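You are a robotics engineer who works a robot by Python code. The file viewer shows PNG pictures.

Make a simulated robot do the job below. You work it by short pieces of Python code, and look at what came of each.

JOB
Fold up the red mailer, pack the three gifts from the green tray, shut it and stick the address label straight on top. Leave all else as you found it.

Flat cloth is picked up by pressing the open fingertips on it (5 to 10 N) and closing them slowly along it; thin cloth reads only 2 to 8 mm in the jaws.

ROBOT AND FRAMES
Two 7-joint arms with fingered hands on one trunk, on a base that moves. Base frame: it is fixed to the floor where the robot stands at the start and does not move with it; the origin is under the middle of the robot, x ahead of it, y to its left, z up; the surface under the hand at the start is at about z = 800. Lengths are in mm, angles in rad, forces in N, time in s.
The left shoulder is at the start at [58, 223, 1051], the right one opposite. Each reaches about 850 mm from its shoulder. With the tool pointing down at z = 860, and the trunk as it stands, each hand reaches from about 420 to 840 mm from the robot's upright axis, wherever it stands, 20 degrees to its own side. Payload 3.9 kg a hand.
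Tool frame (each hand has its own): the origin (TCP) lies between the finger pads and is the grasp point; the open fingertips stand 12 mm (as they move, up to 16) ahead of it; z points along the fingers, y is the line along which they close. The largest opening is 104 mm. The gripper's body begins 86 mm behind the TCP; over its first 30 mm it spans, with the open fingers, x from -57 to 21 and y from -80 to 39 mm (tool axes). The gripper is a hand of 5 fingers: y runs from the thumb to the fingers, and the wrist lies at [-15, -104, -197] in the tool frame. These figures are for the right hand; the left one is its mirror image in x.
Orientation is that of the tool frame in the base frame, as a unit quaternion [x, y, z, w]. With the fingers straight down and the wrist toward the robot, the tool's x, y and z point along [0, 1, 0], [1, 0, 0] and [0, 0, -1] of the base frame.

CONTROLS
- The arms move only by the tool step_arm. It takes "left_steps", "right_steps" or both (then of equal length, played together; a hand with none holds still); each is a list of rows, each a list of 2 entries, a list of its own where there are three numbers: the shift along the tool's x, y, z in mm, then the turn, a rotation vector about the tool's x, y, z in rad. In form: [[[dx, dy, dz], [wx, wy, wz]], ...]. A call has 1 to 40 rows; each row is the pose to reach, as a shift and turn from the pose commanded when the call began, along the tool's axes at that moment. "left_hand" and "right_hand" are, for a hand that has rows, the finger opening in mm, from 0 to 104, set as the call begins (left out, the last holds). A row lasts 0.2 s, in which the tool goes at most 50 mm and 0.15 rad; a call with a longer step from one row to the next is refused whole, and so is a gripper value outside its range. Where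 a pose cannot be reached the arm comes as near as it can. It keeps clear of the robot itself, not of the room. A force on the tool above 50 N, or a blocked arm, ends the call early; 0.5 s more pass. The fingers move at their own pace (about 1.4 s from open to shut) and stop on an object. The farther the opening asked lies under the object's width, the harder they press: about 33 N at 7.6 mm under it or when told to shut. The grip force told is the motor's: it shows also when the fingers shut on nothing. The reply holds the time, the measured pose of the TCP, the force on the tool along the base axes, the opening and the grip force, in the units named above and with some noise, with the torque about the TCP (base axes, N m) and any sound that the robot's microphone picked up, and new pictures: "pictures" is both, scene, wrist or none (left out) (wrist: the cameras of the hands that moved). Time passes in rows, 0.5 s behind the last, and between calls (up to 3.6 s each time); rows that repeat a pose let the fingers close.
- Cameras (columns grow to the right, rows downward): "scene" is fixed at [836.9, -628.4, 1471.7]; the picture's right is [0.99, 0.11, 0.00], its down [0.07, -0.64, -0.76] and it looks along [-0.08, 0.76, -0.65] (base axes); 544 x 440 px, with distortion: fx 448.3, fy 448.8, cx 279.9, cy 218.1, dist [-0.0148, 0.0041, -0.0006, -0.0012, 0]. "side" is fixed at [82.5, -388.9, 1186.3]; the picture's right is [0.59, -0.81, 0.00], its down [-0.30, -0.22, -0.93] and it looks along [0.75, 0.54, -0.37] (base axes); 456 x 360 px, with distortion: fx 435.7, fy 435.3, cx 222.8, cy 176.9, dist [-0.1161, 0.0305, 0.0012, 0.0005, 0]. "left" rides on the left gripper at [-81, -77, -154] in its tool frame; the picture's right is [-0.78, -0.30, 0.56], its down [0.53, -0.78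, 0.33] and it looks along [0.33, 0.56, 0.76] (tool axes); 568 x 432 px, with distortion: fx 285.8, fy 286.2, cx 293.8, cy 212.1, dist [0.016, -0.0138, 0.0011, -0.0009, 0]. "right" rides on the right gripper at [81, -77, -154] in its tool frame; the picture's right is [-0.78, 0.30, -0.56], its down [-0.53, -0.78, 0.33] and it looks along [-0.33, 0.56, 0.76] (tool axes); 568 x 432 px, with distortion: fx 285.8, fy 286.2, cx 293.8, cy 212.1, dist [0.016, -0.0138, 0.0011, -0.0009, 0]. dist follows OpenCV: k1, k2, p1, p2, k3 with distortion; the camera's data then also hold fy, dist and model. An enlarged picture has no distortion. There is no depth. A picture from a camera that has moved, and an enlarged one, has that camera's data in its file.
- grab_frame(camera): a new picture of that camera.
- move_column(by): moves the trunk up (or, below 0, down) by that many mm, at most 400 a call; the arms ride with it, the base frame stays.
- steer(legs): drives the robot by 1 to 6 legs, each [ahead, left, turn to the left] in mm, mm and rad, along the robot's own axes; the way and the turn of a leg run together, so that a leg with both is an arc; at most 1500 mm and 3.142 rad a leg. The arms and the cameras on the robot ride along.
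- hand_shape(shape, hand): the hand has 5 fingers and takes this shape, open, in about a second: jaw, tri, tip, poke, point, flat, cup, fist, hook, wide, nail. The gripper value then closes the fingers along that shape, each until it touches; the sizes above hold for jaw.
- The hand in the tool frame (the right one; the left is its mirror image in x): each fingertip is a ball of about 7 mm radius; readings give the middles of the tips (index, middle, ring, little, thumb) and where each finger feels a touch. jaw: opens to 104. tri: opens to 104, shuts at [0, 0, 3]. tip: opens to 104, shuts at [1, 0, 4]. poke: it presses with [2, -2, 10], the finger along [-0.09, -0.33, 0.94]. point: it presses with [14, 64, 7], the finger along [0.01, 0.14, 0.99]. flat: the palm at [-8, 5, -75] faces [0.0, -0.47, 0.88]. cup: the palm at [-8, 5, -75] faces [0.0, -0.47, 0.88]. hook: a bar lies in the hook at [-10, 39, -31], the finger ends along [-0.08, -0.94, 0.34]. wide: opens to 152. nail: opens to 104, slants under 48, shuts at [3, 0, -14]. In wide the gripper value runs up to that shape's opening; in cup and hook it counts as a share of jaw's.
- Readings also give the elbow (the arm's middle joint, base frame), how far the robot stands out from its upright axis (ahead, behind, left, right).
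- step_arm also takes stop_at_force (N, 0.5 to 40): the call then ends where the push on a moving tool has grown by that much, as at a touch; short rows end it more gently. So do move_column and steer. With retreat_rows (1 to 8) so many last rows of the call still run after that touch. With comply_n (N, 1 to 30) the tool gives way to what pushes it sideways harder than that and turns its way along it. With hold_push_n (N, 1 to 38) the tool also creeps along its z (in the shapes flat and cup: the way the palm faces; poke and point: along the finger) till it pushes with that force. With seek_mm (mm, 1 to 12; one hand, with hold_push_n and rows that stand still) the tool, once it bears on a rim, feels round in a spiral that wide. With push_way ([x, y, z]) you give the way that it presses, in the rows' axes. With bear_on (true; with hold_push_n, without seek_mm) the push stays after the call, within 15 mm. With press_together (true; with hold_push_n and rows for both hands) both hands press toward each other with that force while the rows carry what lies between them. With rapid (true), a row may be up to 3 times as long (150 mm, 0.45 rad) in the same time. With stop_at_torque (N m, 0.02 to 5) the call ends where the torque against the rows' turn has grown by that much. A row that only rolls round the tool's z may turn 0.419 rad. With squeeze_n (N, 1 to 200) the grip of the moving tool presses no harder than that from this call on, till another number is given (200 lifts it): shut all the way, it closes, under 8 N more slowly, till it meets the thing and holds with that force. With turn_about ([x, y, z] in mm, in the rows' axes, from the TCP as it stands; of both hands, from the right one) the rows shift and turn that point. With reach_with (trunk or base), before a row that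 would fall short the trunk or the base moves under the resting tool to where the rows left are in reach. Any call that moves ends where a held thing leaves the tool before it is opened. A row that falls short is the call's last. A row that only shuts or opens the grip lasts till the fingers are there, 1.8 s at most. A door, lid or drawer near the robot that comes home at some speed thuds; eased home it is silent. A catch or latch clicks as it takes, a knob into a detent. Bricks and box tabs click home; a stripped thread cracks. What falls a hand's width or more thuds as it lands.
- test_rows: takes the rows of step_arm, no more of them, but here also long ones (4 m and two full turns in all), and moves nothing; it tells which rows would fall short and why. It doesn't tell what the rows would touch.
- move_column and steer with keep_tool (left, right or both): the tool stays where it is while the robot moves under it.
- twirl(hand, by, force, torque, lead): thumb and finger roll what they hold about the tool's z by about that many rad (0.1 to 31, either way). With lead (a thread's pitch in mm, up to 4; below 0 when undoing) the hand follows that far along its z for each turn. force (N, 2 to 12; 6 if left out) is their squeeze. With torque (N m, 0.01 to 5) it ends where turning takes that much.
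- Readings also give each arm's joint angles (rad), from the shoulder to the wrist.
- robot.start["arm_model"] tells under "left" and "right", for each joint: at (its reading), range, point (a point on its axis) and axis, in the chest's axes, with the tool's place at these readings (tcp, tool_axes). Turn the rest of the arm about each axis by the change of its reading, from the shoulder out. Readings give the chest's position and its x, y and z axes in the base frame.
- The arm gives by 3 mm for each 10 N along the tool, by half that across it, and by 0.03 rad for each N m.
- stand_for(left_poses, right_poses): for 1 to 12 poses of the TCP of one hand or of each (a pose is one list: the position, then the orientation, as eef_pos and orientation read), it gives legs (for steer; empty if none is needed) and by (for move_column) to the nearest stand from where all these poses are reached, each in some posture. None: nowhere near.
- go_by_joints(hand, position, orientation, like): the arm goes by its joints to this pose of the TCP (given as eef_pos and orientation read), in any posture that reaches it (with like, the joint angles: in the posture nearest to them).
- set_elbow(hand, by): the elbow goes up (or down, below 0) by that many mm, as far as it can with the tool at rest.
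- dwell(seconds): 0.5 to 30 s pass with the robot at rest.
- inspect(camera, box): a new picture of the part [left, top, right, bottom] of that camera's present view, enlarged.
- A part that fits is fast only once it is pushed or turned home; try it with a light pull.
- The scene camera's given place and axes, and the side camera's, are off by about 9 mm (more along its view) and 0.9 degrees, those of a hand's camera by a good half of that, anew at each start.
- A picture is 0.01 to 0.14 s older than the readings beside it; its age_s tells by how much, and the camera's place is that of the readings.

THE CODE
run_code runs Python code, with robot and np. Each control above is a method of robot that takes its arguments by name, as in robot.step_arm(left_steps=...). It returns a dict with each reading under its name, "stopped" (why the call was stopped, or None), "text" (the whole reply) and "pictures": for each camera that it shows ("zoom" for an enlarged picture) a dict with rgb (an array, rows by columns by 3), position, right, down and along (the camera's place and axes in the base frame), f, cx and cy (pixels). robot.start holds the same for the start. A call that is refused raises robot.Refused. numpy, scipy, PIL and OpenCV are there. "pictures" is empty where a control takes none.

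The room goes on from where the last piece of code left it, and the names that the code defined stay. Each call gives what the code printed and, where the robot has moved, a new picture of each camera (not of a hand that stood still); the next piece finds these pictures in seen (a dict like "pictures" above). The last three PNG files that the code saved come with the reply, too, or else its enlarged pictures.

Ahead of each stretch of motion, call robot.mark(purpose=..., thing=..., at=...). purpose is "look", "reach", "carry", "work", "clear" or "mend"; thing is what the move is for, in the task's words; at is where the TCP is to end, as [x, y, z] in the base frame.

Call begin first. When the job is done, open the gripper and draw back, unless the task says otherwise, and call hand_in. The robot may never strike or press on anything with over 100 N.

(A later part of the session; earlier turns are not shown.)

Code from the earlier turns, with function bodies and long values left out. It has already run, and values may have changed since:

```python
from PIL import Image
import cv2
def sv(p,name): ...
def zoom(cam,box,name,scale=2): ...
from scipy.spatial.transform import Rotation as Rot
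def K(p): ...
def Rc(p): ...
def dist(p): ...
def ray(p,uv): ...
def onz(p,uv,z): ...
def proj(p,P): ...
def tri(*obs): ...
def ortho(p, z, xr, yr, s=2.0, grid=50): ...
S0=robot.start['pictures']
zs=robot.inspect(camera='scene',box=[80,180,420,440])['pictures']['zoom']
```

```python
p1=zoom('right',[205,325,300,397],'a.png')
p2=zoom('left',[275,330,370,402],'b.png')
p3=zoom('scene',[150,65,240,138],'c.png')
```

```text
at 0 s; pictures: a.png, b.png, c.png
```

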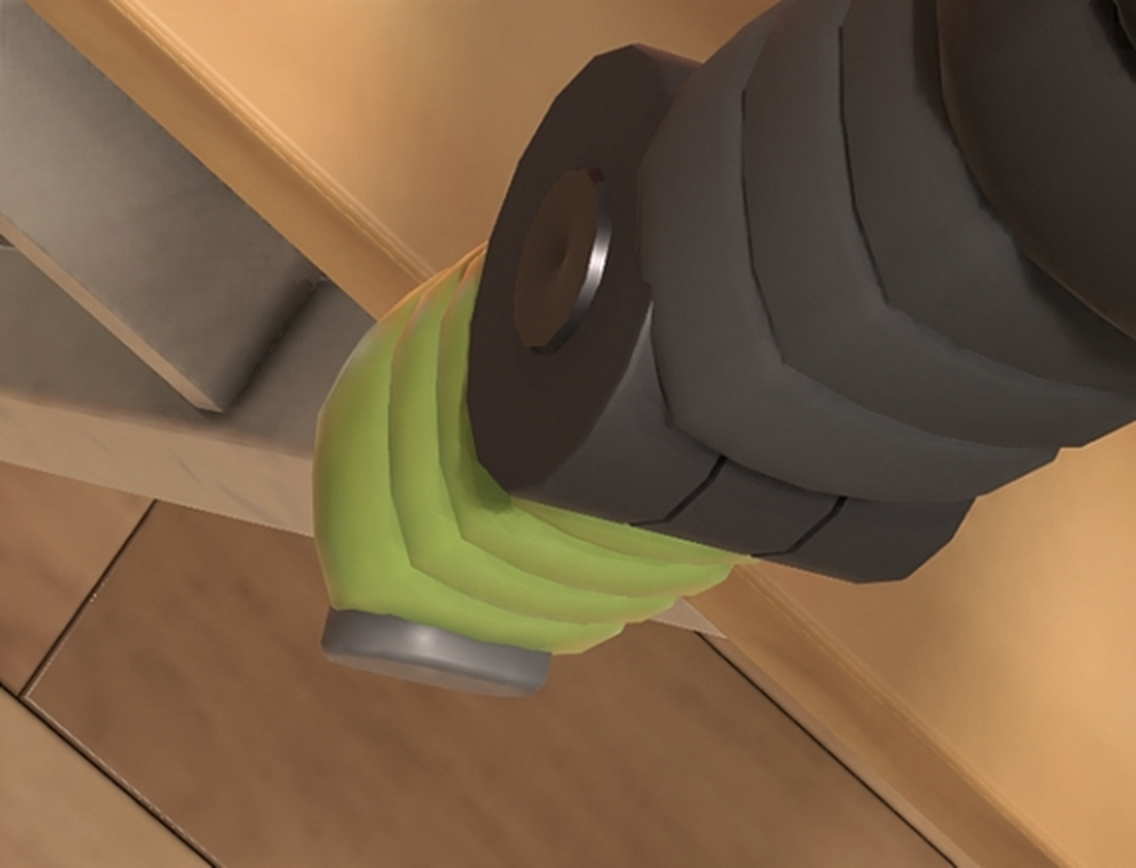

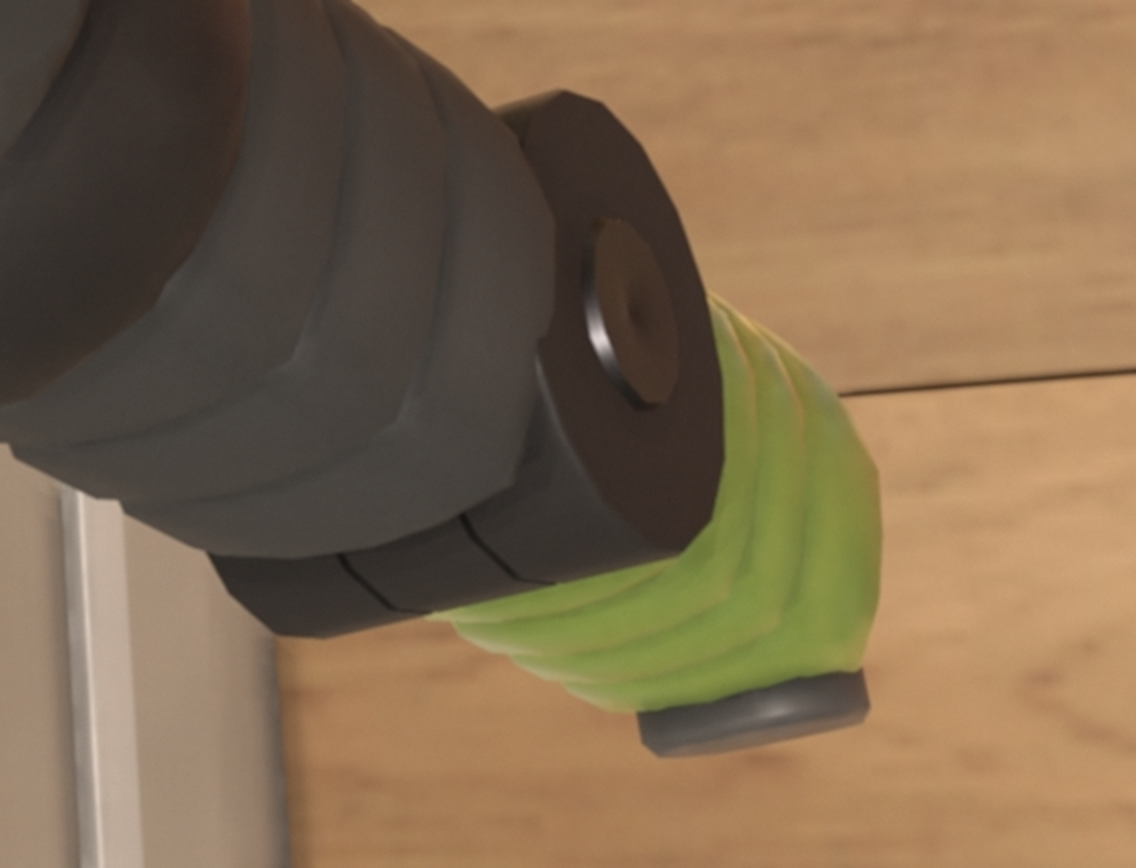

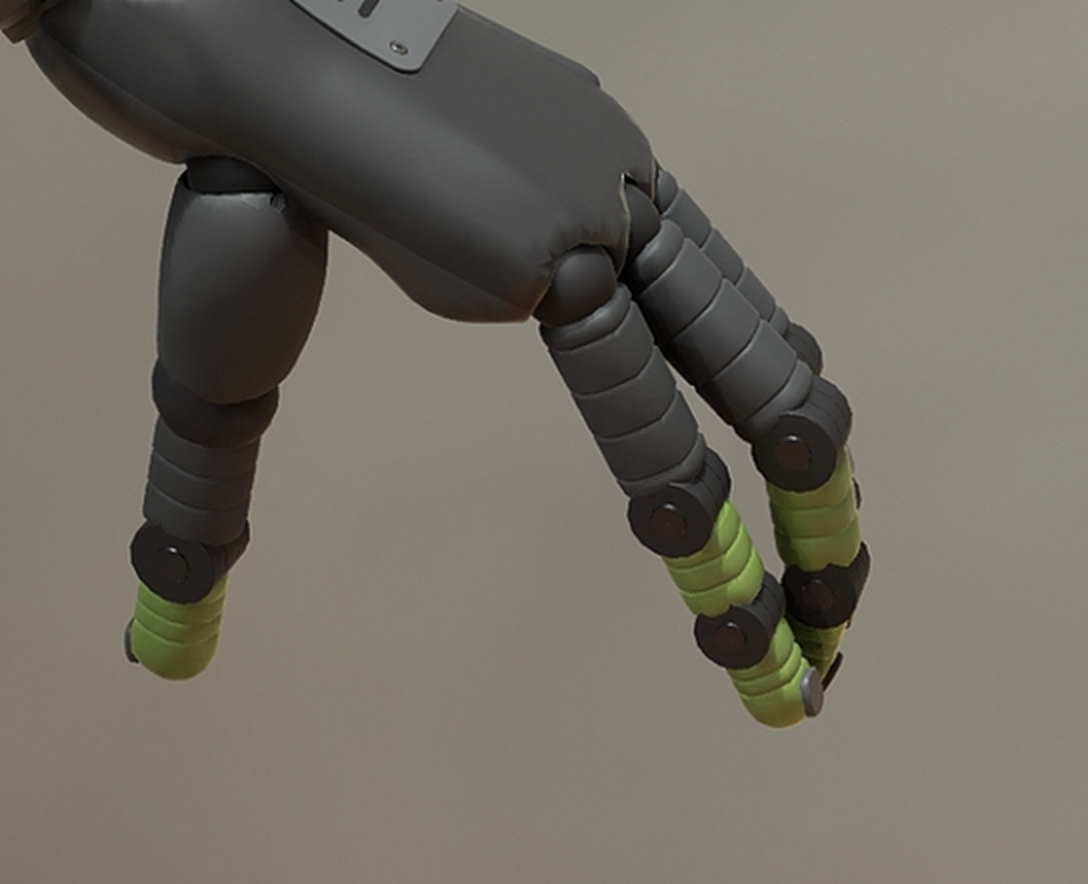

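```python
p1=zoom('side',[235,110,365,212],'a.png')
p2=zoom('scene',[0,160,140,275],'b.png')
p3=zoom('side',[20,50,130,145],'c.png')
```

```text
at 0 s; pictures: a.png, b.png, c.png
```

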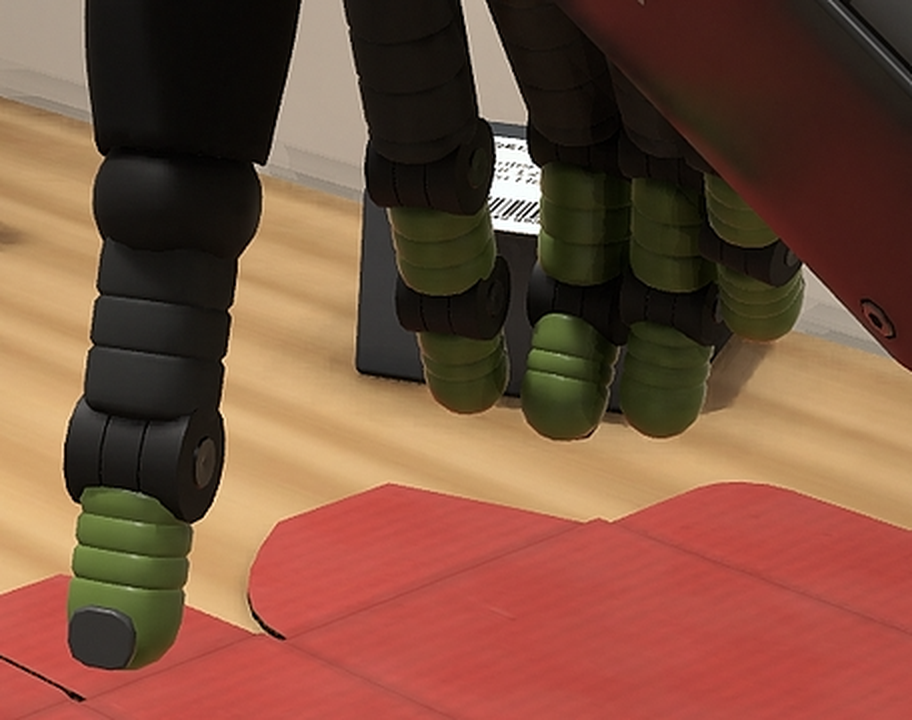

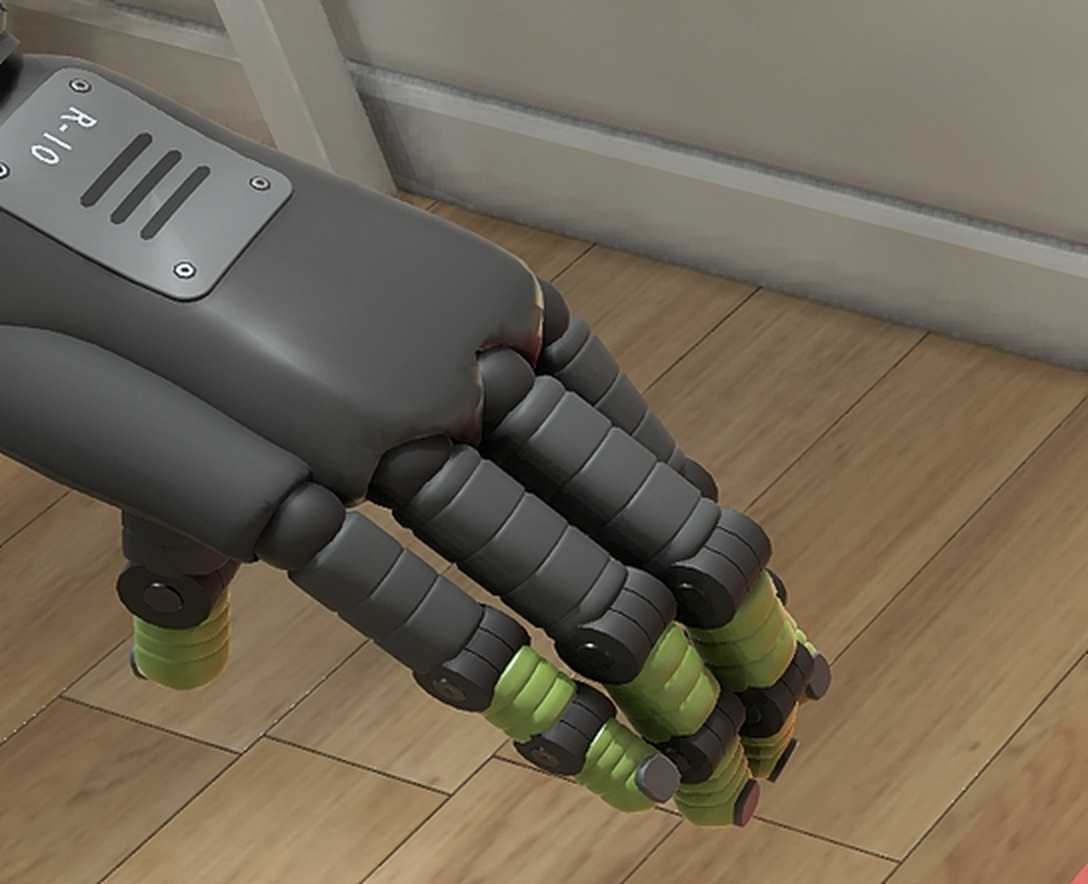

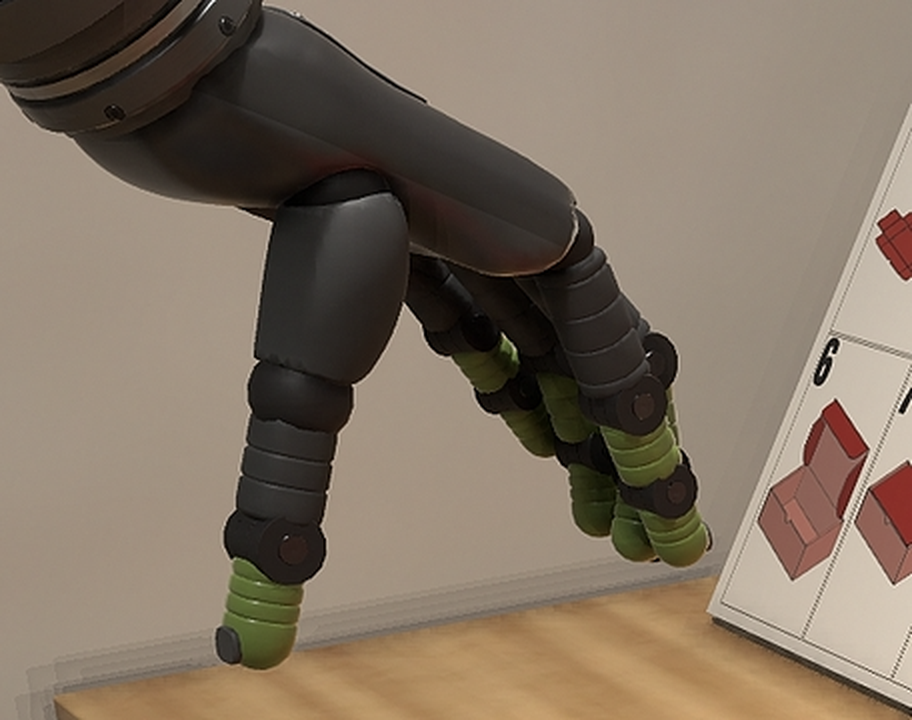

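```python
def tile(cam,box): 
    p=robot.inspect(camera=cam,box=box)['pictures']['zoom']; return p
T0={}
T0['scene']=[tile('scene',b) for b in ([85,310,245,440],[230,300,410,440],[130,185,310,330],[250,215,420,350],[85,230,245,360])]
T0['side']=[tile('side',b) for b in ([125,180,245,275],[170,250,310,345],[300,190,456,320],[255,160,395,270])]
T0['right']=[tile('right',b) for b in ([0,0,200,150],[150,0,350,160],[0,110,200,260],[150,150,340,310])]
T0['left']=[tile('left',b) for b in ([345,0,568,150],[345,90,568,255])]
print({k:(v if k!='rgb' else v.shape) for k,v in T0['scene'][0].items()})
def contour_pts(p):
    im=p['rgb'].astype(float); 
    im=cv2.GaussianBlur(im,(0,0),0.8)
    R,G,B=im[...,0],im[...,1],im[...,2]
    s=R-1.0*G-0.15*B
    m=((R>1.55*G)&(R>110)&(np.abs(G-B)<22)).astype(np.uint8)
    m=cv2.morphologyEx(m,cv2.MORPH_OPEN,np.ones((3,3),np.uint8))
    cs,_=cv2.findContours(m,cv2.RETR_LIST,cv2.CHAIN_APPROX_NONE)
    return m,cs
ims=[]
for cam in T0:
    p=T0[cam][0]; m,cs=contour_pts(p); im=p['rgb'].copy(); cv2.drawContours(im,cs,-1,(0,255,255),1); ims.append(cv2.resize(im,(568,432)))
Image.fromarray(np.vstack([np.hstack(ims[:2]),np.hstack(ims[2:])])).save('a.png')
st=[robot.inspect(camera='scene',box=[0,0,100,100]) for i in range(1)]
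print(st[0].keys())
```

```text
{'position': array([ 836.9, -628.4, 1471.7]), 'right': array([0.9939, 0.11  , 0.    ]), 'down': array([ 0.0713, -0.6447, -0.7611]), 'along': array([-0.0837,  0.7565, -0.6486]), 'f': 1510.4, 'cx': 660.4, 'cy': -309.7, 'age_s': 0.074, 'rgb': (442, 544, 3)}
dict_keys(['stopped', 'text', '4.38 times; it has an f, cx and cy of its own', 'pictures'])
at 0 s; pictures: a.png
```

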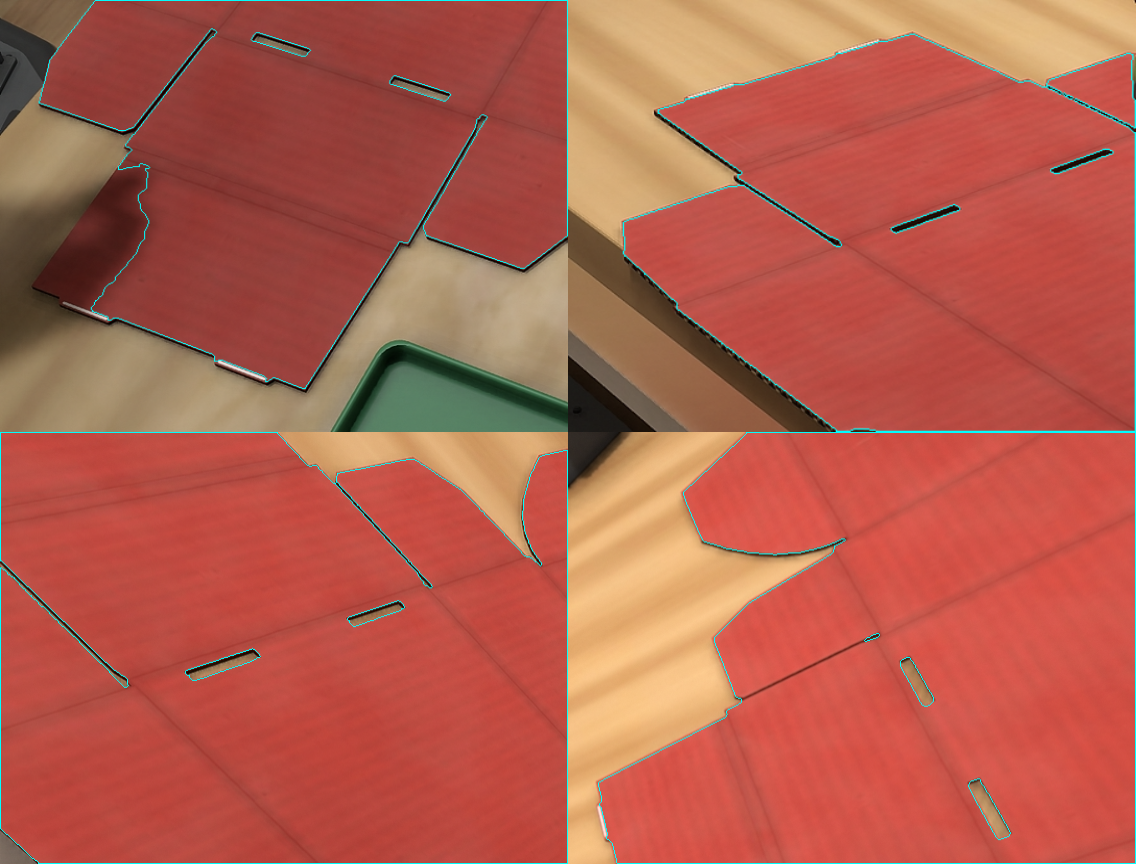

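```python
from scipy.optimize import least_squares
from scipy.spatial import cKDTree
def corr(p,c):
    # c: rotvec (camera axes) , translation (camera axes)
    q=dict(p); R=Rc(p); R2=Rot.from_rotvec(c[:3]).as_matrix()@R
    q['right'],q['down'],q['along']=R2; q['position']=np.array(p['position'],float)+R.T@np.array(c[3:]); return q
def normpts(p,uv): return (np.array(uv,float)-[p['cx'],p['cy']])/p['f']
def bp(p,n,z):
    d=np.c_[n,np.ones(len(n))]@Rc(p); o=p['position']; return o+d*((z-o[2])/d[:,2])[:,None]
CP={}
for cam in T0:
    L=[]
    for p in T0[cam]:
        m,cs=contour_pts(p); h,w=m.shape
        for c in cs:
            if len(c)<40: continue
            c=c[:,0].astype(float)
            cc=cv2.GaussianBlur(np.vstack([c[-5:],c,c[:5]]),(1,5),1.2)[5:-5]
            t=np.roll(cc,-2,0)-np.roll(cc,2,0); t/=np.linalg.norm(t,axis=1)[:,None]+1e-9
            nrm=np.c_[t[:,1],-t[:,0]]
            q=np.clip(np.round(cc+3*nrm).astype(int),0,[w-1,h-1]); sg=np.where(m[q[:,1],q[:,0]]>0,-1,1)
            sg=np.sign(sg.mean()); cc=cc+0.9*nrm*sg
            ok=(c[:,0]>3)&(c[:,0]<w-4)&(c[:,1]>3)&(c[:,1]<h-4)
            L.append(normpts(p,cc[ok]))
    CP[cam]=np.vstack(L)
def tipsW(r,h):
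    return np.array(r[h+'_eef_pos'])+Rot.from_quat(r[h+'_orientation']).apply(np.array(r[h+'_fingertips']))
tL=tipsW(robot.start,'left'); tR=tipsW(robot.start,'right')
def zobs(cam,box,pts):
    p=tile(cam,box); return [(cam,normpts(p,(np.array(uv)+.5)/2-.5),P) for uv,P in pts]
FO=zobs('scene',[150,65,240,138],[((177,638),tL[4]),((776,690),tL[0])])+zobs('scene',[0,160,140,275],[((182,645),tR[4]),((632,776),tR[3]),((714,788),tR[2])])
FO+=zobs('side',[235,110,365,212],[((127,612),tR[4]),((467,372),tR[0]),((564,398),tR[1]),((665,396),tR[2]),((762,301),tR[3])])+zobs('side',[20,50,130,145],[((260,633),tL[4]),((679,538),tL[0])])
cams=['scene','side','right','left']
def cam_of(x,c): return corr(S0[c],x[6*cams.index(c):6*cams.index(c)+6]*np.array([.01,.01,.01,1,1,1]))
x=np.zeros(25); x[24]=802
for it,thr in enumerate([25,20,15,10,6,4,3,2,2,1.5,1.5,1.5]):
    ref=bp(cam_of(x,'scene'),CP['scene'],x[24])[:,:2]; tr=cKDTree(ref); M={}
    for c in cams[1:]:
        P=bp(cam_of(x,c),CP[c][::4],x[24])[:,:2]; d,i=tr.query(P); ok=d<thr
        nn=[]
        for j in i[ok]:
            nb=ref[tr.query(ref[j],8)[1]]; nn.append(np.linalg.svd(nb-nb.mean(0))[2][1])
        M[c]=(CP[c][::4][ok],i[ok],np.array(nn))
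    def res(x):
        r=[]; ref=bp(cam_of(x,'scene'),CP['scene'],x[24])[:,:2]
        for c in cams[1:]:
            n,i,nn=M[c]; P=bp(cam_of(x,c),n,x[24])[:,:2]; r.append(((P-ref[i])*nn).sum(1)/0.5*np.sqrt(40/len(n)))
        for c,n,P in FO:
            p=cam_of(x,c); q=Rc(p)@(P-p['position']); r.append((q[:2]-n*q[2])/1.0)
        for k,c in enumerate(cams):
            s=np.array([.55,.55,.55,5,5,8])*(1 if k<2 else .55); r.append(x[6*k:6*k+6]/s)
        r.append([(x[24]-802)/10])
        return np.concatenate(r)
    o=least_squares(res,x); x=o.x
print(np.round(x[:24].reshape(4,6),2),x[24],[ (len(M[c][0]),len(CP[c])//4) for c in M])
print(np.round(np.sqrt(np.diag(np.linalg.inv(o.jac.T@o.jac))),2))
print(np.round(o.fun[-49:-25],1), np.std(o.fun[:-49]))
CAL={c:x[6*k:6*k+6]*np.array([.01,.01,.01,1,1,1]) for k,c in enumerate(cams)}
Z0=x[24]
import matplotlib; matplotlib.use('Agg'); import matplotlib.pyplot as plt
plt.figure(figsize=(11,11))
for c in cams:
    P=bp(cam_of(x,c),CP[c],x[24]); plt.plot(-P[:,1],P[:,0],'.',ms=0.7,label=c)
plt.axis('equal'); plt.legend(); plt.tight_layout(); plt.savefig('a.png'); plt.close()
```

```text
[[ 0.17 -1.6  -0.43 -6.42 -5.05 -8.24]
 [-0.26  0.24 -0.64  2.56 -1.56  5.36]
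 [ 0.39  0.    1.11  6.72  0.98  3.44]
 [-0.43 -0.09  0.58 -2.63 -4.26  1.34]] 802.5413214950748 [(855, 1174), (925, 1013), (530, 531)]
[0.1  0.13 0.1  1.37 1.06 1.65 0.07 0.13 0.06 0.9  0.57 1.14 0.13 0.11
 0.1  0.72 0.64 0.63 0.16 0.23 0.15 1.11 0.76 0.76 0.63]
[-0.5 -0.3  0.3 -0.4  0.6  0.3  0.9  0.1 -1.5  0.4  0.4 -0.9 -0.3 -0.6
  0.4 -0.1 -0.3 -0.2  0.6 -0.3 -0.2  0.8  0.4  0.2] 0.1547563740797939
Traceback (most recent call last):
  File "code10", line 61, in <module>
    import matplotlib; matplotlib.use('Agg'); import matplotlib.pyplot as plt
    ^^^^^^^^^^^^^^^^^
ModuleNotFoundError: No module named 'matplotlib'
at 0 s; pictures: 041_zoom.png, 042_zoom.png, 043_zoom.png
```

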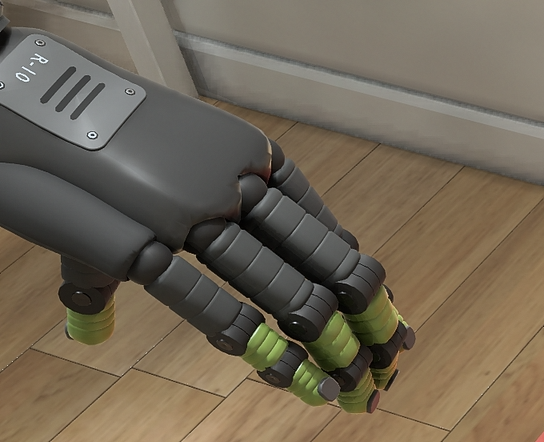

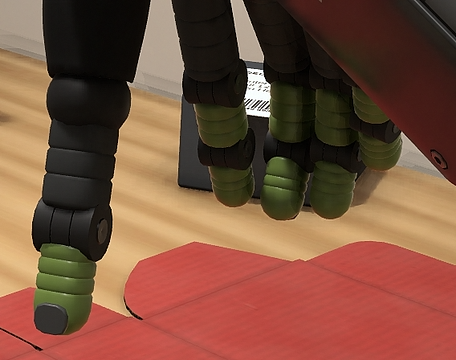

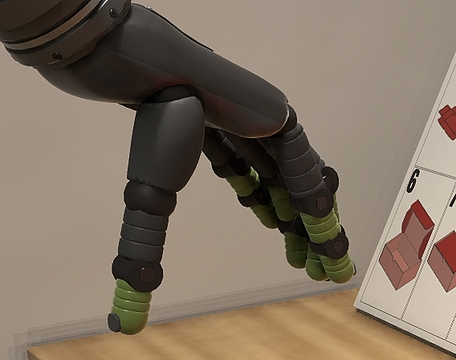

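```python
def cal(p,cam): return corr(p,CAL[cam])
ALL=np.vstack([bp(cam_of(x,c),CP[c],Z0)[:,:2] for c in ['scene']])
def toB(P,fr):
    c,s=np.cos(fr[2]),np.sin(fr[2]); d=np.array(P,float)[...,:2]-fr[:2]
    return np.stack([d[...,0]*c+d[...,1]*s,-d[...,0]*s+d[...,1]*c],-1)
def symres(q):
    fr=np.array([645,q[0],q[1]]); B=toB(ALL,fr); d,_=cKDTree(B).query(B[::3]*[1,-1]); return d
o=least_squares(symres,[-50,-0.25],loss='cauchy',f_scale=1.0,x_scale=[1,.01],diff_step=1e-3); print(o.x,np.median(o.fun))
FR=np.array([645,o.x[0],o.x[1]])
def W(u,v,z,fr=None):
    fr=FR if fr is None else fr; c,s=np.cos(fr[2]),np.sin(fr[2]); return np.array([fr[0]+u*c-v*s,fr[1]+u*s+v*c,z])
def inB(p,fr=None):
    fr=FR if fr is None else fr
    q=dict(p); R=Rot.from_euler('z',-fr[2]); 
    q['position']=R.apply(np.array(p['position'])-[fr[0],fr[1],0])
    for k in ('right','down','along'): q[k]=R.apply(p[k])
    return q
def mosaic(tl,z,xr,yr,s,grid=20):
    out=None
    for p in tl:
        im=ortho(p,z,xr,yr,s,0); w=dict(p); w['rgb']=np.full_like(p['rgb'],255); mk=ortho(w,z,xr,yr,s,0)[...,0]>=255
        mk=cv2.erode(mk.astype(np.uint8),np.ones((7,7),np.uint8))>0
        if out is None: out=np.zeros_like(im)
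        out[mk]=im[mk]
    for gx in np.arange(np.ceil(xr[0]/grid)*grid,xr[1],grid):
        r=int(round((xr[1]-gx)*s)); cv2.putText(out,str(int(gx)),(2,r+4),0,0.4,(255,255,0),1)
        for gy in np.arange(np.ceil(yr[0]/grid)*grid,yr[1],grid):
            cc=int(round((yr[1]-gy)*s)); cv2.drawMarker(out,(cc,r),(0,255,255),cv2.MARKER_CROSS,4,1)
    for gy in np.arange(np.ceil(yr[0]/grid)*grid,yr[1],grid):
        cc=int(round((yr[1]-gy)*s)); cv2.putText(out,str(int(gy)),(cc-14,12),0,0.4,(255,255,0),1)
    return out
tl=[inB(cal(p,'scene')) for p in T0['scene']]
Image.fromarray(mosaic(tl[::-1],Z0,(-170,170),(-300,40),3)).save('a.png')
Image.fromarray(mosaic(tl[::-1],Z0,(60,400),(-200,140),3)).save('b.png')
tl=[inB(cal(p,'right')) for p in T0['right']]
Image.fromarray(mosaic(tl[::-1],Z0,(-170,170),(-300,40),3)).save('c.png')
```

```text
[-57.59993315  -0.26089482] 0.35104256077916324
at 0 s; pictures: a.png, b.png, c.png
```

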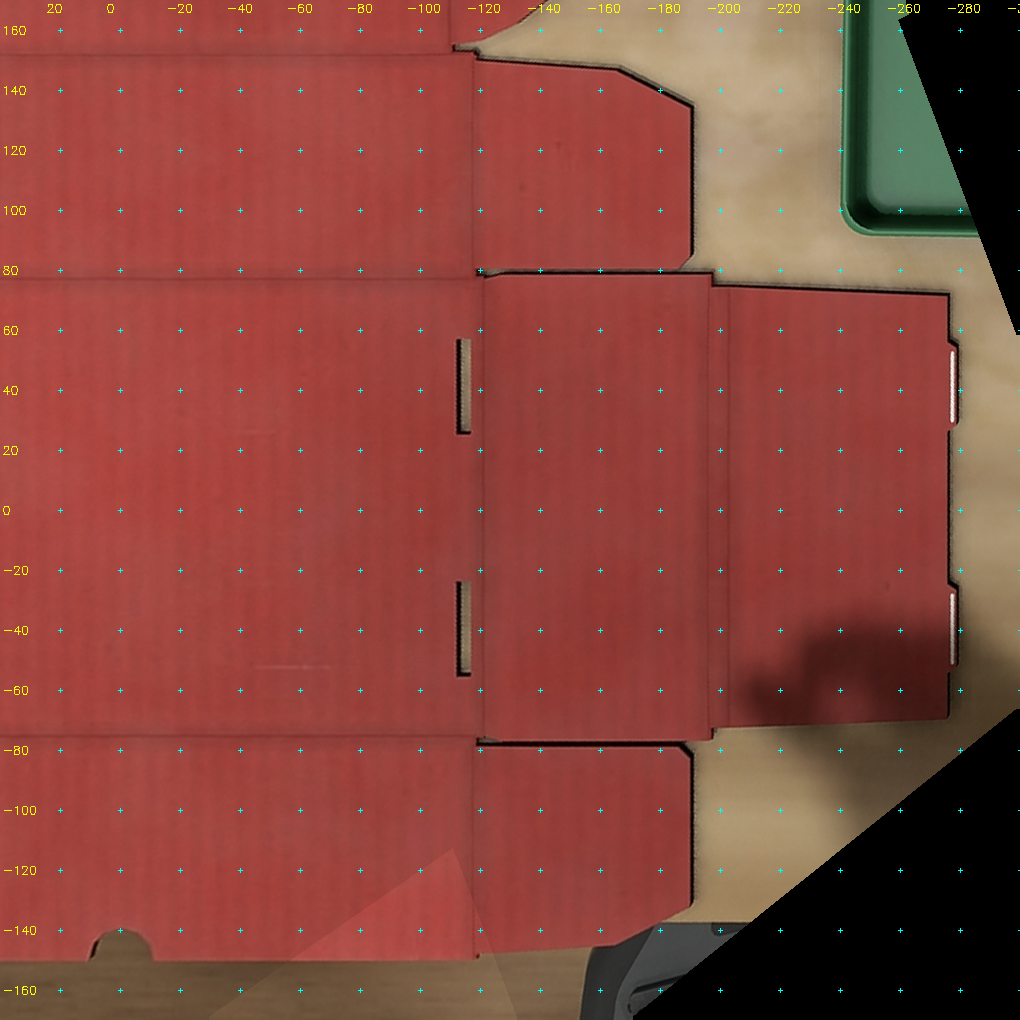

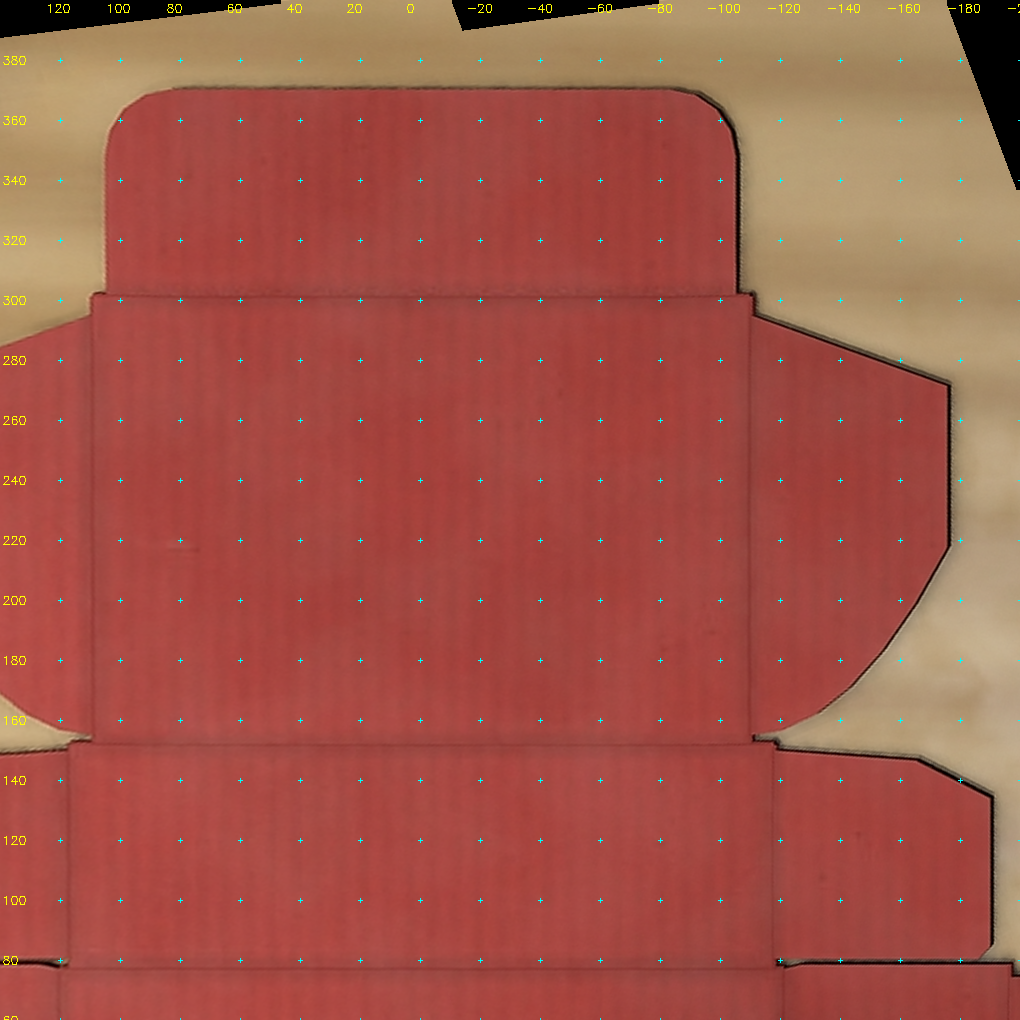

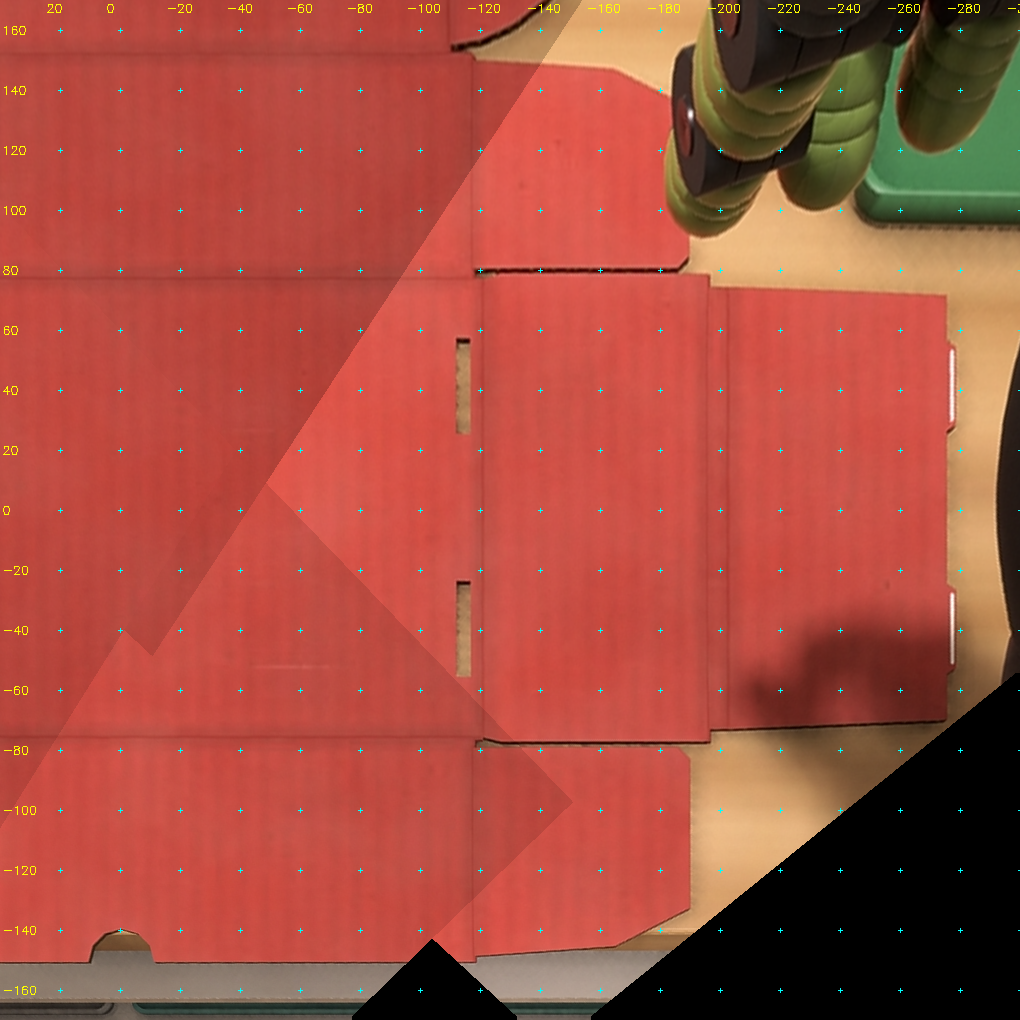

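```python
import time
FR=np.r_[W(1.0,0,0)[:2],FR[2]]; FR0=FR.copy(); print(FR, toB([0,0],FR))
AM=robot.start['arm_model']
def fk(h,q):
    m=AM[h]; R=np.eye(3); t=np.zeros(3); pts=[];axs=[]
    for i in range(7):
        a=np.array(m['axis'][i]);a=a/np.linalg.norm(a); p=np.array(m['point'][i])
        pts.append(R@p+t); axs.append(R@a)
        Ri=Rot.from_rotvec(a*(q[i]-m['at'][i])).as_matrix()
        t=R@(p-Ri@p)+t; R=R@Ri
    return R@np.array(m['tcp'])+t, R@np.array(m['tool_axes']).T, np.array(pts), np.array(axs)
def ik(h,P,R,q0,it=60,pull=0.02):
    q=np.array(q0,float); rg=np.array(AM[h]['range']); lo=rg[:,0]+.03; hi=rg[:,1]-.03; mid=rg.mean(1); hw=(hi-lo)/2
    for k in range(it):
        p,Rr,pts,axs=fk(h,q)
        e=np.r_[(P-p)/300,Rot.from_matrix(R@Rr.T).as_rotvec()]
        J=np.vstack([np.cross(axs,p-pts).T/300,axs.T])
        g=-pull*((q-mid)/hw)**5*5
        wt=np.ones(7)
        for rep in range(3):
            Jw=J*wt; Ji=Jw.T@np.linalg.inv(Jw@Jw.T+1e-4*np.eye(6))
            dq=wt*(Ji@e+(np.eye(7)-Ji@Jw)@g)
            bad=((q>=hi-1e-6)&(dq>0))|((q<=lo+1e-6)&(dq<0))
            if not bad.any(): break
            wt[bad]=0
        dq*=min(1,0.25/(np.abs(dq).max()+1e-9)); q=np.clip(q+dq,lo,hi)
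        if k>6 and np.abs(dq).max()<2e-3: break
    p,Rr,pts,axs=fk(h,q)
    return q,np.linalg.norm(P-p),np.linalg.norm(Rot.from_matrix(R@Rr.T).as_rotvec()),pts
for h in ('left','right'):
    p,R,pts,axs=fk(h,AM[h]['at']); print(h,np.round(np.linalg.norm(np.diff(pts,axis=0),axis=1)), np.round((pts[4:]-p)@R), np.round(axs[6]@R,2))
# finger joints of the left hand, open jaw
pa=cal(tile('scene',[150,65,240,138]),'scene'); pb=cal(tile('side',[20,50,130,145]),'side')
h2=lambda uv:(np.array(uv)+.5)/2-.5
RL=Rot.from_quat(robot.start['left_orientation'])
for n,a,b in [('iMCP',(582,282),(565,235)),('iPIP',(668,518),(641,409)),('iDIP',(730,634),(675,492)),('itip',(776,690),(679,538)),('inail',(813,692),(708,537)),('tCMC',(230,180),(335,190)),('tMCP',(215,405),(300,392)),('tIP',(172,565),(292,548)),('ttip',(177,638),(260,633)),('tnail',(130,640),(228,646))]:
    P,r=tri((pa,h2(a)),(pb,h2(b))); print(n,np.round(RL.inv().apply(P-robot.start['left_eef_pos']),1),r)
sc=cal(S0['scene'],'scene')
for n,uv,z in [('table far corner R',(487,430),800),('table far corner L',(492,120),800),('table back-left',(298,86),800),('disp bottom FR',(426,282),800),('disp bottom BR',(474,281),800),('card',(331,179),800),('card',(405,195),800),('base',(97,325),250),('base',(97,325),100)]:
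    P=onz(sc,uv,z); print(n,np.round(P),np.round(toB(P,FR)))
p=zoom('scene',[0,260,160,440],'a.png')
```

```text
[ 6.45966160e+02 -5.78578783e+01 -2.60894818e-01] [-639.03053623 -110.72392305]
left [ 70.  98. 230.  99. 206.  55.] [[ 127. -190.  -48.]
 [  15. -104. -197.]
 [  15.  -71. -153.]] [-0.  -0.6 -0.8]
right [ 70.  98. 230.  99. 206.  55.] [[-183. -134.  -83.]
 [ -15. -104. -197.]
 [ -15.  -71. -153.]] [0.  0.6 0.8]
iMCP [-10.6  30.6 -78.8] [0.4 0.4]
iPIP [-15.4  43.  -35.5] [0.4 0.4]
iDIP [-13.9  51.9 -12.3] [0.1 0.1]
itip [-6.5 57.7  2.3] [0.4 0.4]
inail [-8.1 65.2  2.5] [0.6 0.6]
tCMC [-12.  -30.4 -95.9] [1.2 1.2]
tMCP [ -5.7 -42.2 -50.7] [2.1 2.1]
tIP [-10.  -53.7 -18.6] [0.5 0.5]
ttip [ -0.1 -59.    1.9] [0.5 0.5]
tnail [ -0.9 -67.9   2.6] [0.3 0.3]
table far corner R [1120. -299.  800.] [ 520. -110.]
table far corner L [1386.  708.  800.] [517. 931.]
table back-left [755. 890. 800.] [-139.  944.]
disp bottom FR [1072.   -6.  800.] [398. 160.]
disp bottom BR [1169.    7.  800.] [489. 198.]
card [878. 331. 800.] [123. 435.]
card [1063.  282.  800.] [315. 436.]
base [154. 200. 250.] [-541.  122.]
base [ 72. 301. 100.] [-647.  199.]
at 0 s; pictures: a.png
```

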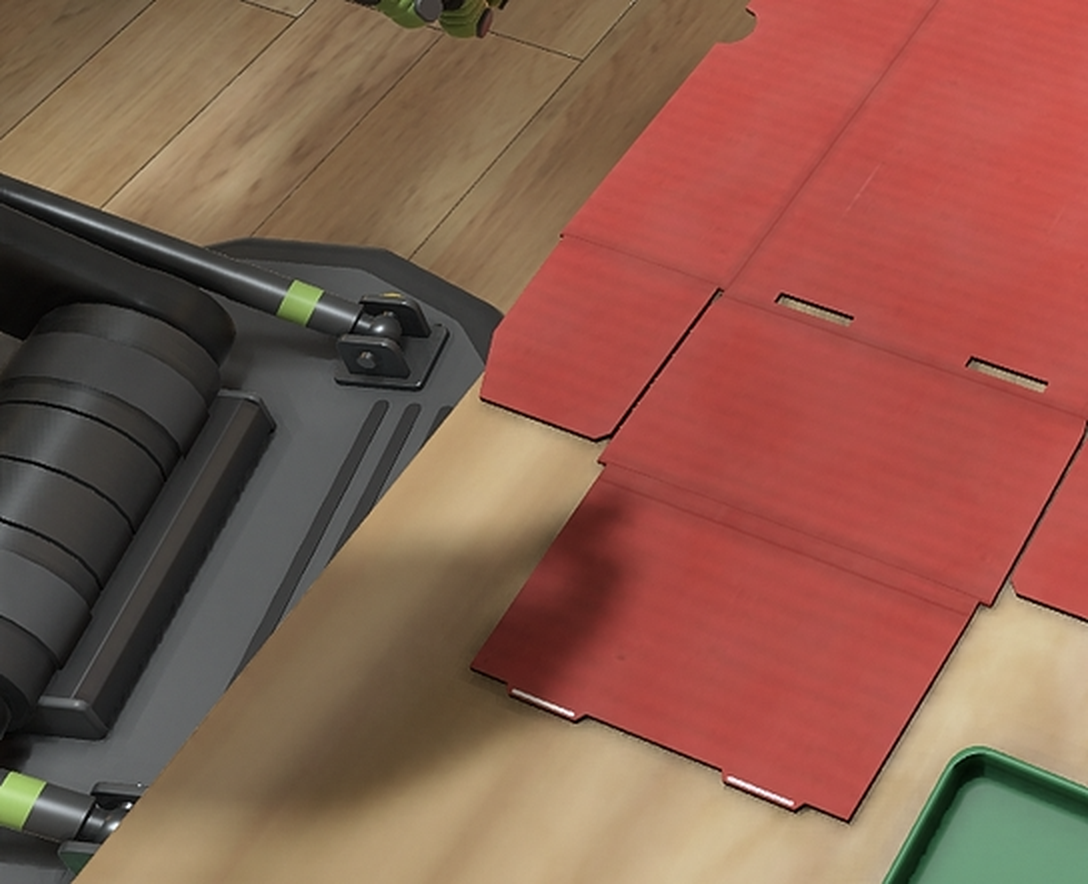

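```python
from scipy.spatial.transform import Slerp
from scipy.interpolate import PchipInterpolator
R0=np.array([[0,1,0],[1,0,0],[0,0,-1.]]).T
D=np.pi/180
def ori(psi,a=0,b=0,fr=None):
    fr=FR if fr is None else fr
    return Rot.from_euler('z',fr[2]+psi*D)*Rot.from_matrix(R0)*Rot.from_euler('x',a*D)*Rot.from_euler('y',b*D)
def Bdir(u,v,z): return W(u,v,z)-W(0,0,0)
def rotB(ax,deg): return Rot.from_rotvec(Bdir(*ax)*deg*D)
def pose(uvz,R,off=(0,0,0)):
    if not isinstance(R,Rot): R=ori(*R)
    return (W(*uvz)-R.apply(np.array(off,float)),R)
def B3(P): P=np.array(P,float); return np.concatenate([toB(P,FR),P[...,2:3]],-1)
def chest_for(u0,v0=0,dz=0,pitch=0.1694,yaw=0):
    Rw=Rot.from_euler('z',FR[2]+yaw); return W(u0,v0,1055.5+dz)+Rw.apply([20,0,0]),Rw*Rot.from_euler('y',pitch)
def chk(h,poses,chest,q0=None,pr=True):
    q=np.array(AM[h]['at']) if q0 is None else np.array(q0); out=[]
    for P,R in poses:
        q,ep,er,pts=ik(h,chest[1].inv().apply(P-chest[0]),(chest[1].inv()*R).as_matrix(),q)
        el=B3(chest[0]+chest[1].apply(pts[3])); out.append((q,ep,er))
        if pr: print(h[0],np.round(B3(P)),'q',np.round(q,2),'err %.0f %.2f'%(ep,er),'elbow',np.round(el))
    return out
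def interp(A,B,n):
    s=Slerp([0,1],Rot.concatenate([A[1],B[1]])); return [(A[0]+(B[0]-A[0])*t,s(t)) for t in np.linspace(0,1,n+1)[1:]]
def chain(h,poses,chest,q0=None):
    q=np.array(AM[h]['at']) if q0 is None else q0
    P,R,_,_=fk(h,q); cur=(chest[0]+chest[1].apply(P),chest[1]*Rot.from_matrix(R))
    for ps in poses:
        o=chk(h,interp(cur,ps,6)[:-1],chest,q,False); q=chk(h,[ps],chest,o[-1][0])[0][0]; cur=ps
for dz in (0,120):
    ch=chest_for(-520,0,dz,0.17 if dz==0 else 0.08); print('dz',dz)
    Rs=ori(-90,25)
    chain('right',[pose((310,-105,805),Rs)]+[pose((76+235*np.cos(t*D),-100,805+235*np.sin(t*D)),rotB((0,-1,0),t*.8)*Rs) for t in (45,90,120)],ch)
    Rs=ori(90,-15)
    chain('right',[pose((310,-105,805),Rs)]+[pose((76+235*np.cos(t*D),-100,805+235*np.sin(t*D)),rotB((0,-1,0),t*.8)*Rs) for t in (45,90,120)],ch)
    chain('right',[pose((369,-60,805),(0,25)),pose((0,-275,805),(-90,25)),pose((0,-275,805),(0,0)),pose((0,-275,805),(90,-15)),pose((0,-115,840),(90,0))],ch)
    chain('left',[pose((-30,30,812),(-20,-35)),pose((-150,60,790),(-20,0),(0,106,-19)),pose((0,60,812),(-80,0))],ch)
```

```text
dz 0
r [ 310. -105.  805.] q [ 1.72 -0.12 -1.68  0.11 -1.68  1.54 -1.36] err 129 0.04 elbow [-140. -165. 1040.]
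r [ 242. -100.  971.] q [ 1.92 -0.2  -1.74  0.06 -1.73  1.27 -1.2 ] err 32 0.07 elbow [-150. -138. 1103.]
r [  76. -100. 1040.] q [ 2.05 -0.37 -1.55  0.06 -2.25  1.34 -0.83] err 203 0.46 elbow [-179.  -86. 1141.]
r [ -41. -100. 1009.] q [ 1.34 -0.37 -2.54  0.06 -2.83  1.41  0.78] err 292 0.60 elbow [-191.  -94.  918.]
r [ 310. -105.  805.] q [ 1.77  0.12 -2.51  0.31 -2.83 -1.35 -1.71] err 159 0.04 elbow [-136. -251. 1042.]
r [ 242. -100.  971.] q [ 2.    0.17 -2.5   0.41 -2.79 -1.09 -2.1 ] err 0 0.00 elbow [-144. -266. 1117.]
r [  76. -100. 1040.] q [ 2.31  0.91 -2.13  1.93 -2.81 -0.04 -2.94] err 0 0.00 elbow [-277. -471. 1157.]
r [ -41. -100. 1009.] q [ 2.56  1.06 -2.18  2.46 -2.83  0.4  -2.97] err 59 0.28 elbow [-337. -502. 1169.]
r [369. -60. 805.] q [ 1.66 -0.14 -1.59  0.06 -1.6   1.32 -2.92] err 213 0.03 elbow [-142. -156. 1025.]
r [  -0. -275.  805.] q [ 1.82  0.88 -1.75  1.68 -1.68  1.6  -0.77] err 0 0.00 elbow [-240. -464. 1065.]
r [  -0. -275.  805.] q [ 1.67  1.14 -1.64  2.03 -2.22  1.09 -2.08] err 0 0.00 elbow [-308. -512. 1037.]
r [  -0. -275.  805.] q [ 1.87  0.69 -2.54  0.9  -2.83 -1.38 -2.1 ] err 46 0.22 elbow [-203. -424. 1066.]
r [   0. -115.  840.] q [ 2.2   0.49 -2.54  1.61 -2.83 -0.55 -1.93] err 52 0.28 elbow [-192. -368. 1167.]
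l [-30.  30. 812.] q [ 0.98  0.65 -1.29  2.26 -0.17 -1.2   1.22] err 0 0.00 elbow [-262.  407.  866.]
l [-250.   96.  771.] q [ 0.03 -0.28 -0.46  2.48 -0.35 -1.9  -0.21] err 63 0.11 elbow [-487.  125.  737.]
l [ -0.  60. 812.] q [ 1.3   0.57 -1.06  1.62  1.51 -1.26 -0.5 ] err 0 0.00 elbow [-200.  385.  938.]
dz 120
r [ 310. -105.  805.] q [ 1.46 -0.01 -1.69  0.31 -1.73  1.43 -1.22] err 155 0.03 elbow [-141. -199. 1108.]
r [ 242. -100.  971.] q [ 1.7   0.21 -1.8   0.95 -2.04  1.15 -0.59] err 0 0.00 elbow [-138. -273. 1184.]
r [  76. -100. 1040.] q [ 1.95  0.44 -2.18  2.07 -2.76  1.57  0.51] err 0 0.00 elbow [-168. -347. 1251.]
r [ -41. -100. 1009.] q [ 1.97  0.09 -2.54  2.24 -2.83  1.98  1.1 ] err 39 0.14 elbow [-147. -242. 1262.]
r [ 310. -105.  805.] q [ 1.54  0.12 -2.51  0.33 -2.81 -1.25 -1.83] err 181 0.04 elbow [-139. -249. 1121.]
r [ 242. -100.  971.] q [ 1.71  0.18 -2.46  0.43 -2.75 -0.98 -2.3 ] err 0 0.00 elbow [-137. -268. 1177.]
r [  76. -100. 1040.] q [ 2.    0.88 -2.1   1.89 -2.83 -0.01 -2.97] err 23 0.14 elbow [-250. -464. 1239.]
r [ -41. -100. 1009.] q [ 2.26  0.94 -2.17  2.44 -2.83  0.52 -2.97] err 95 0.47 elbow [-286. -477. 1283.]
r [369. -60. 805.] q [ 1.39 -0.12 -1.62  0.1  -1.59  1.16 -2.89] err 234 0.06 elbow [-150. -164. 1090.]
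r [  -0. -275.  805.] q [ 1.38  0.11 -2.06  0.06 -1.27  1.52 -1.61] err 104 0.26 elbow [-149. -243. 1076.]
r [  -0. -275.  805.] q [ 1.32  0.09 -1.52  0.06 -1.77  0.97 -2.97] err 172 0.40 elbow [-152. -233. 1067.]
r [  -0. -275.  805.] q [ 1.58  0.67 -2.54  0.92 -2.83 -1.19 -2.28] err 22 0.11 elbow [-201. -418. 1139.]
r [   0. -115.  840.] q [ 1.86  0.49 -2.54  1.54 -2.83 -0.42 -2.11] err 30 0.21 elbow [-170. -366. 1219.]
l [-30.  30. 812.] q [ 0.58  0.6  -1.25  1.99 -0.52 -0.93  1.33] err 0 0.00 elbow [-323.  394.  930.]
l [-250.   96.  771.] q [ 0.32  0.79 -1.27  2.46 -0.11 -1.41  1.06] err 0 0.00 elbow [-399.  442.  937.]
l [ -0.  60. 812.] q [ 1.11  0.57 -1.27  1.49  1.5  -0.99 -0.66] err 0 0.00 elbow [-214.  383. 1031.]
at 0 s; pictures: none, as the robot has not moved
```

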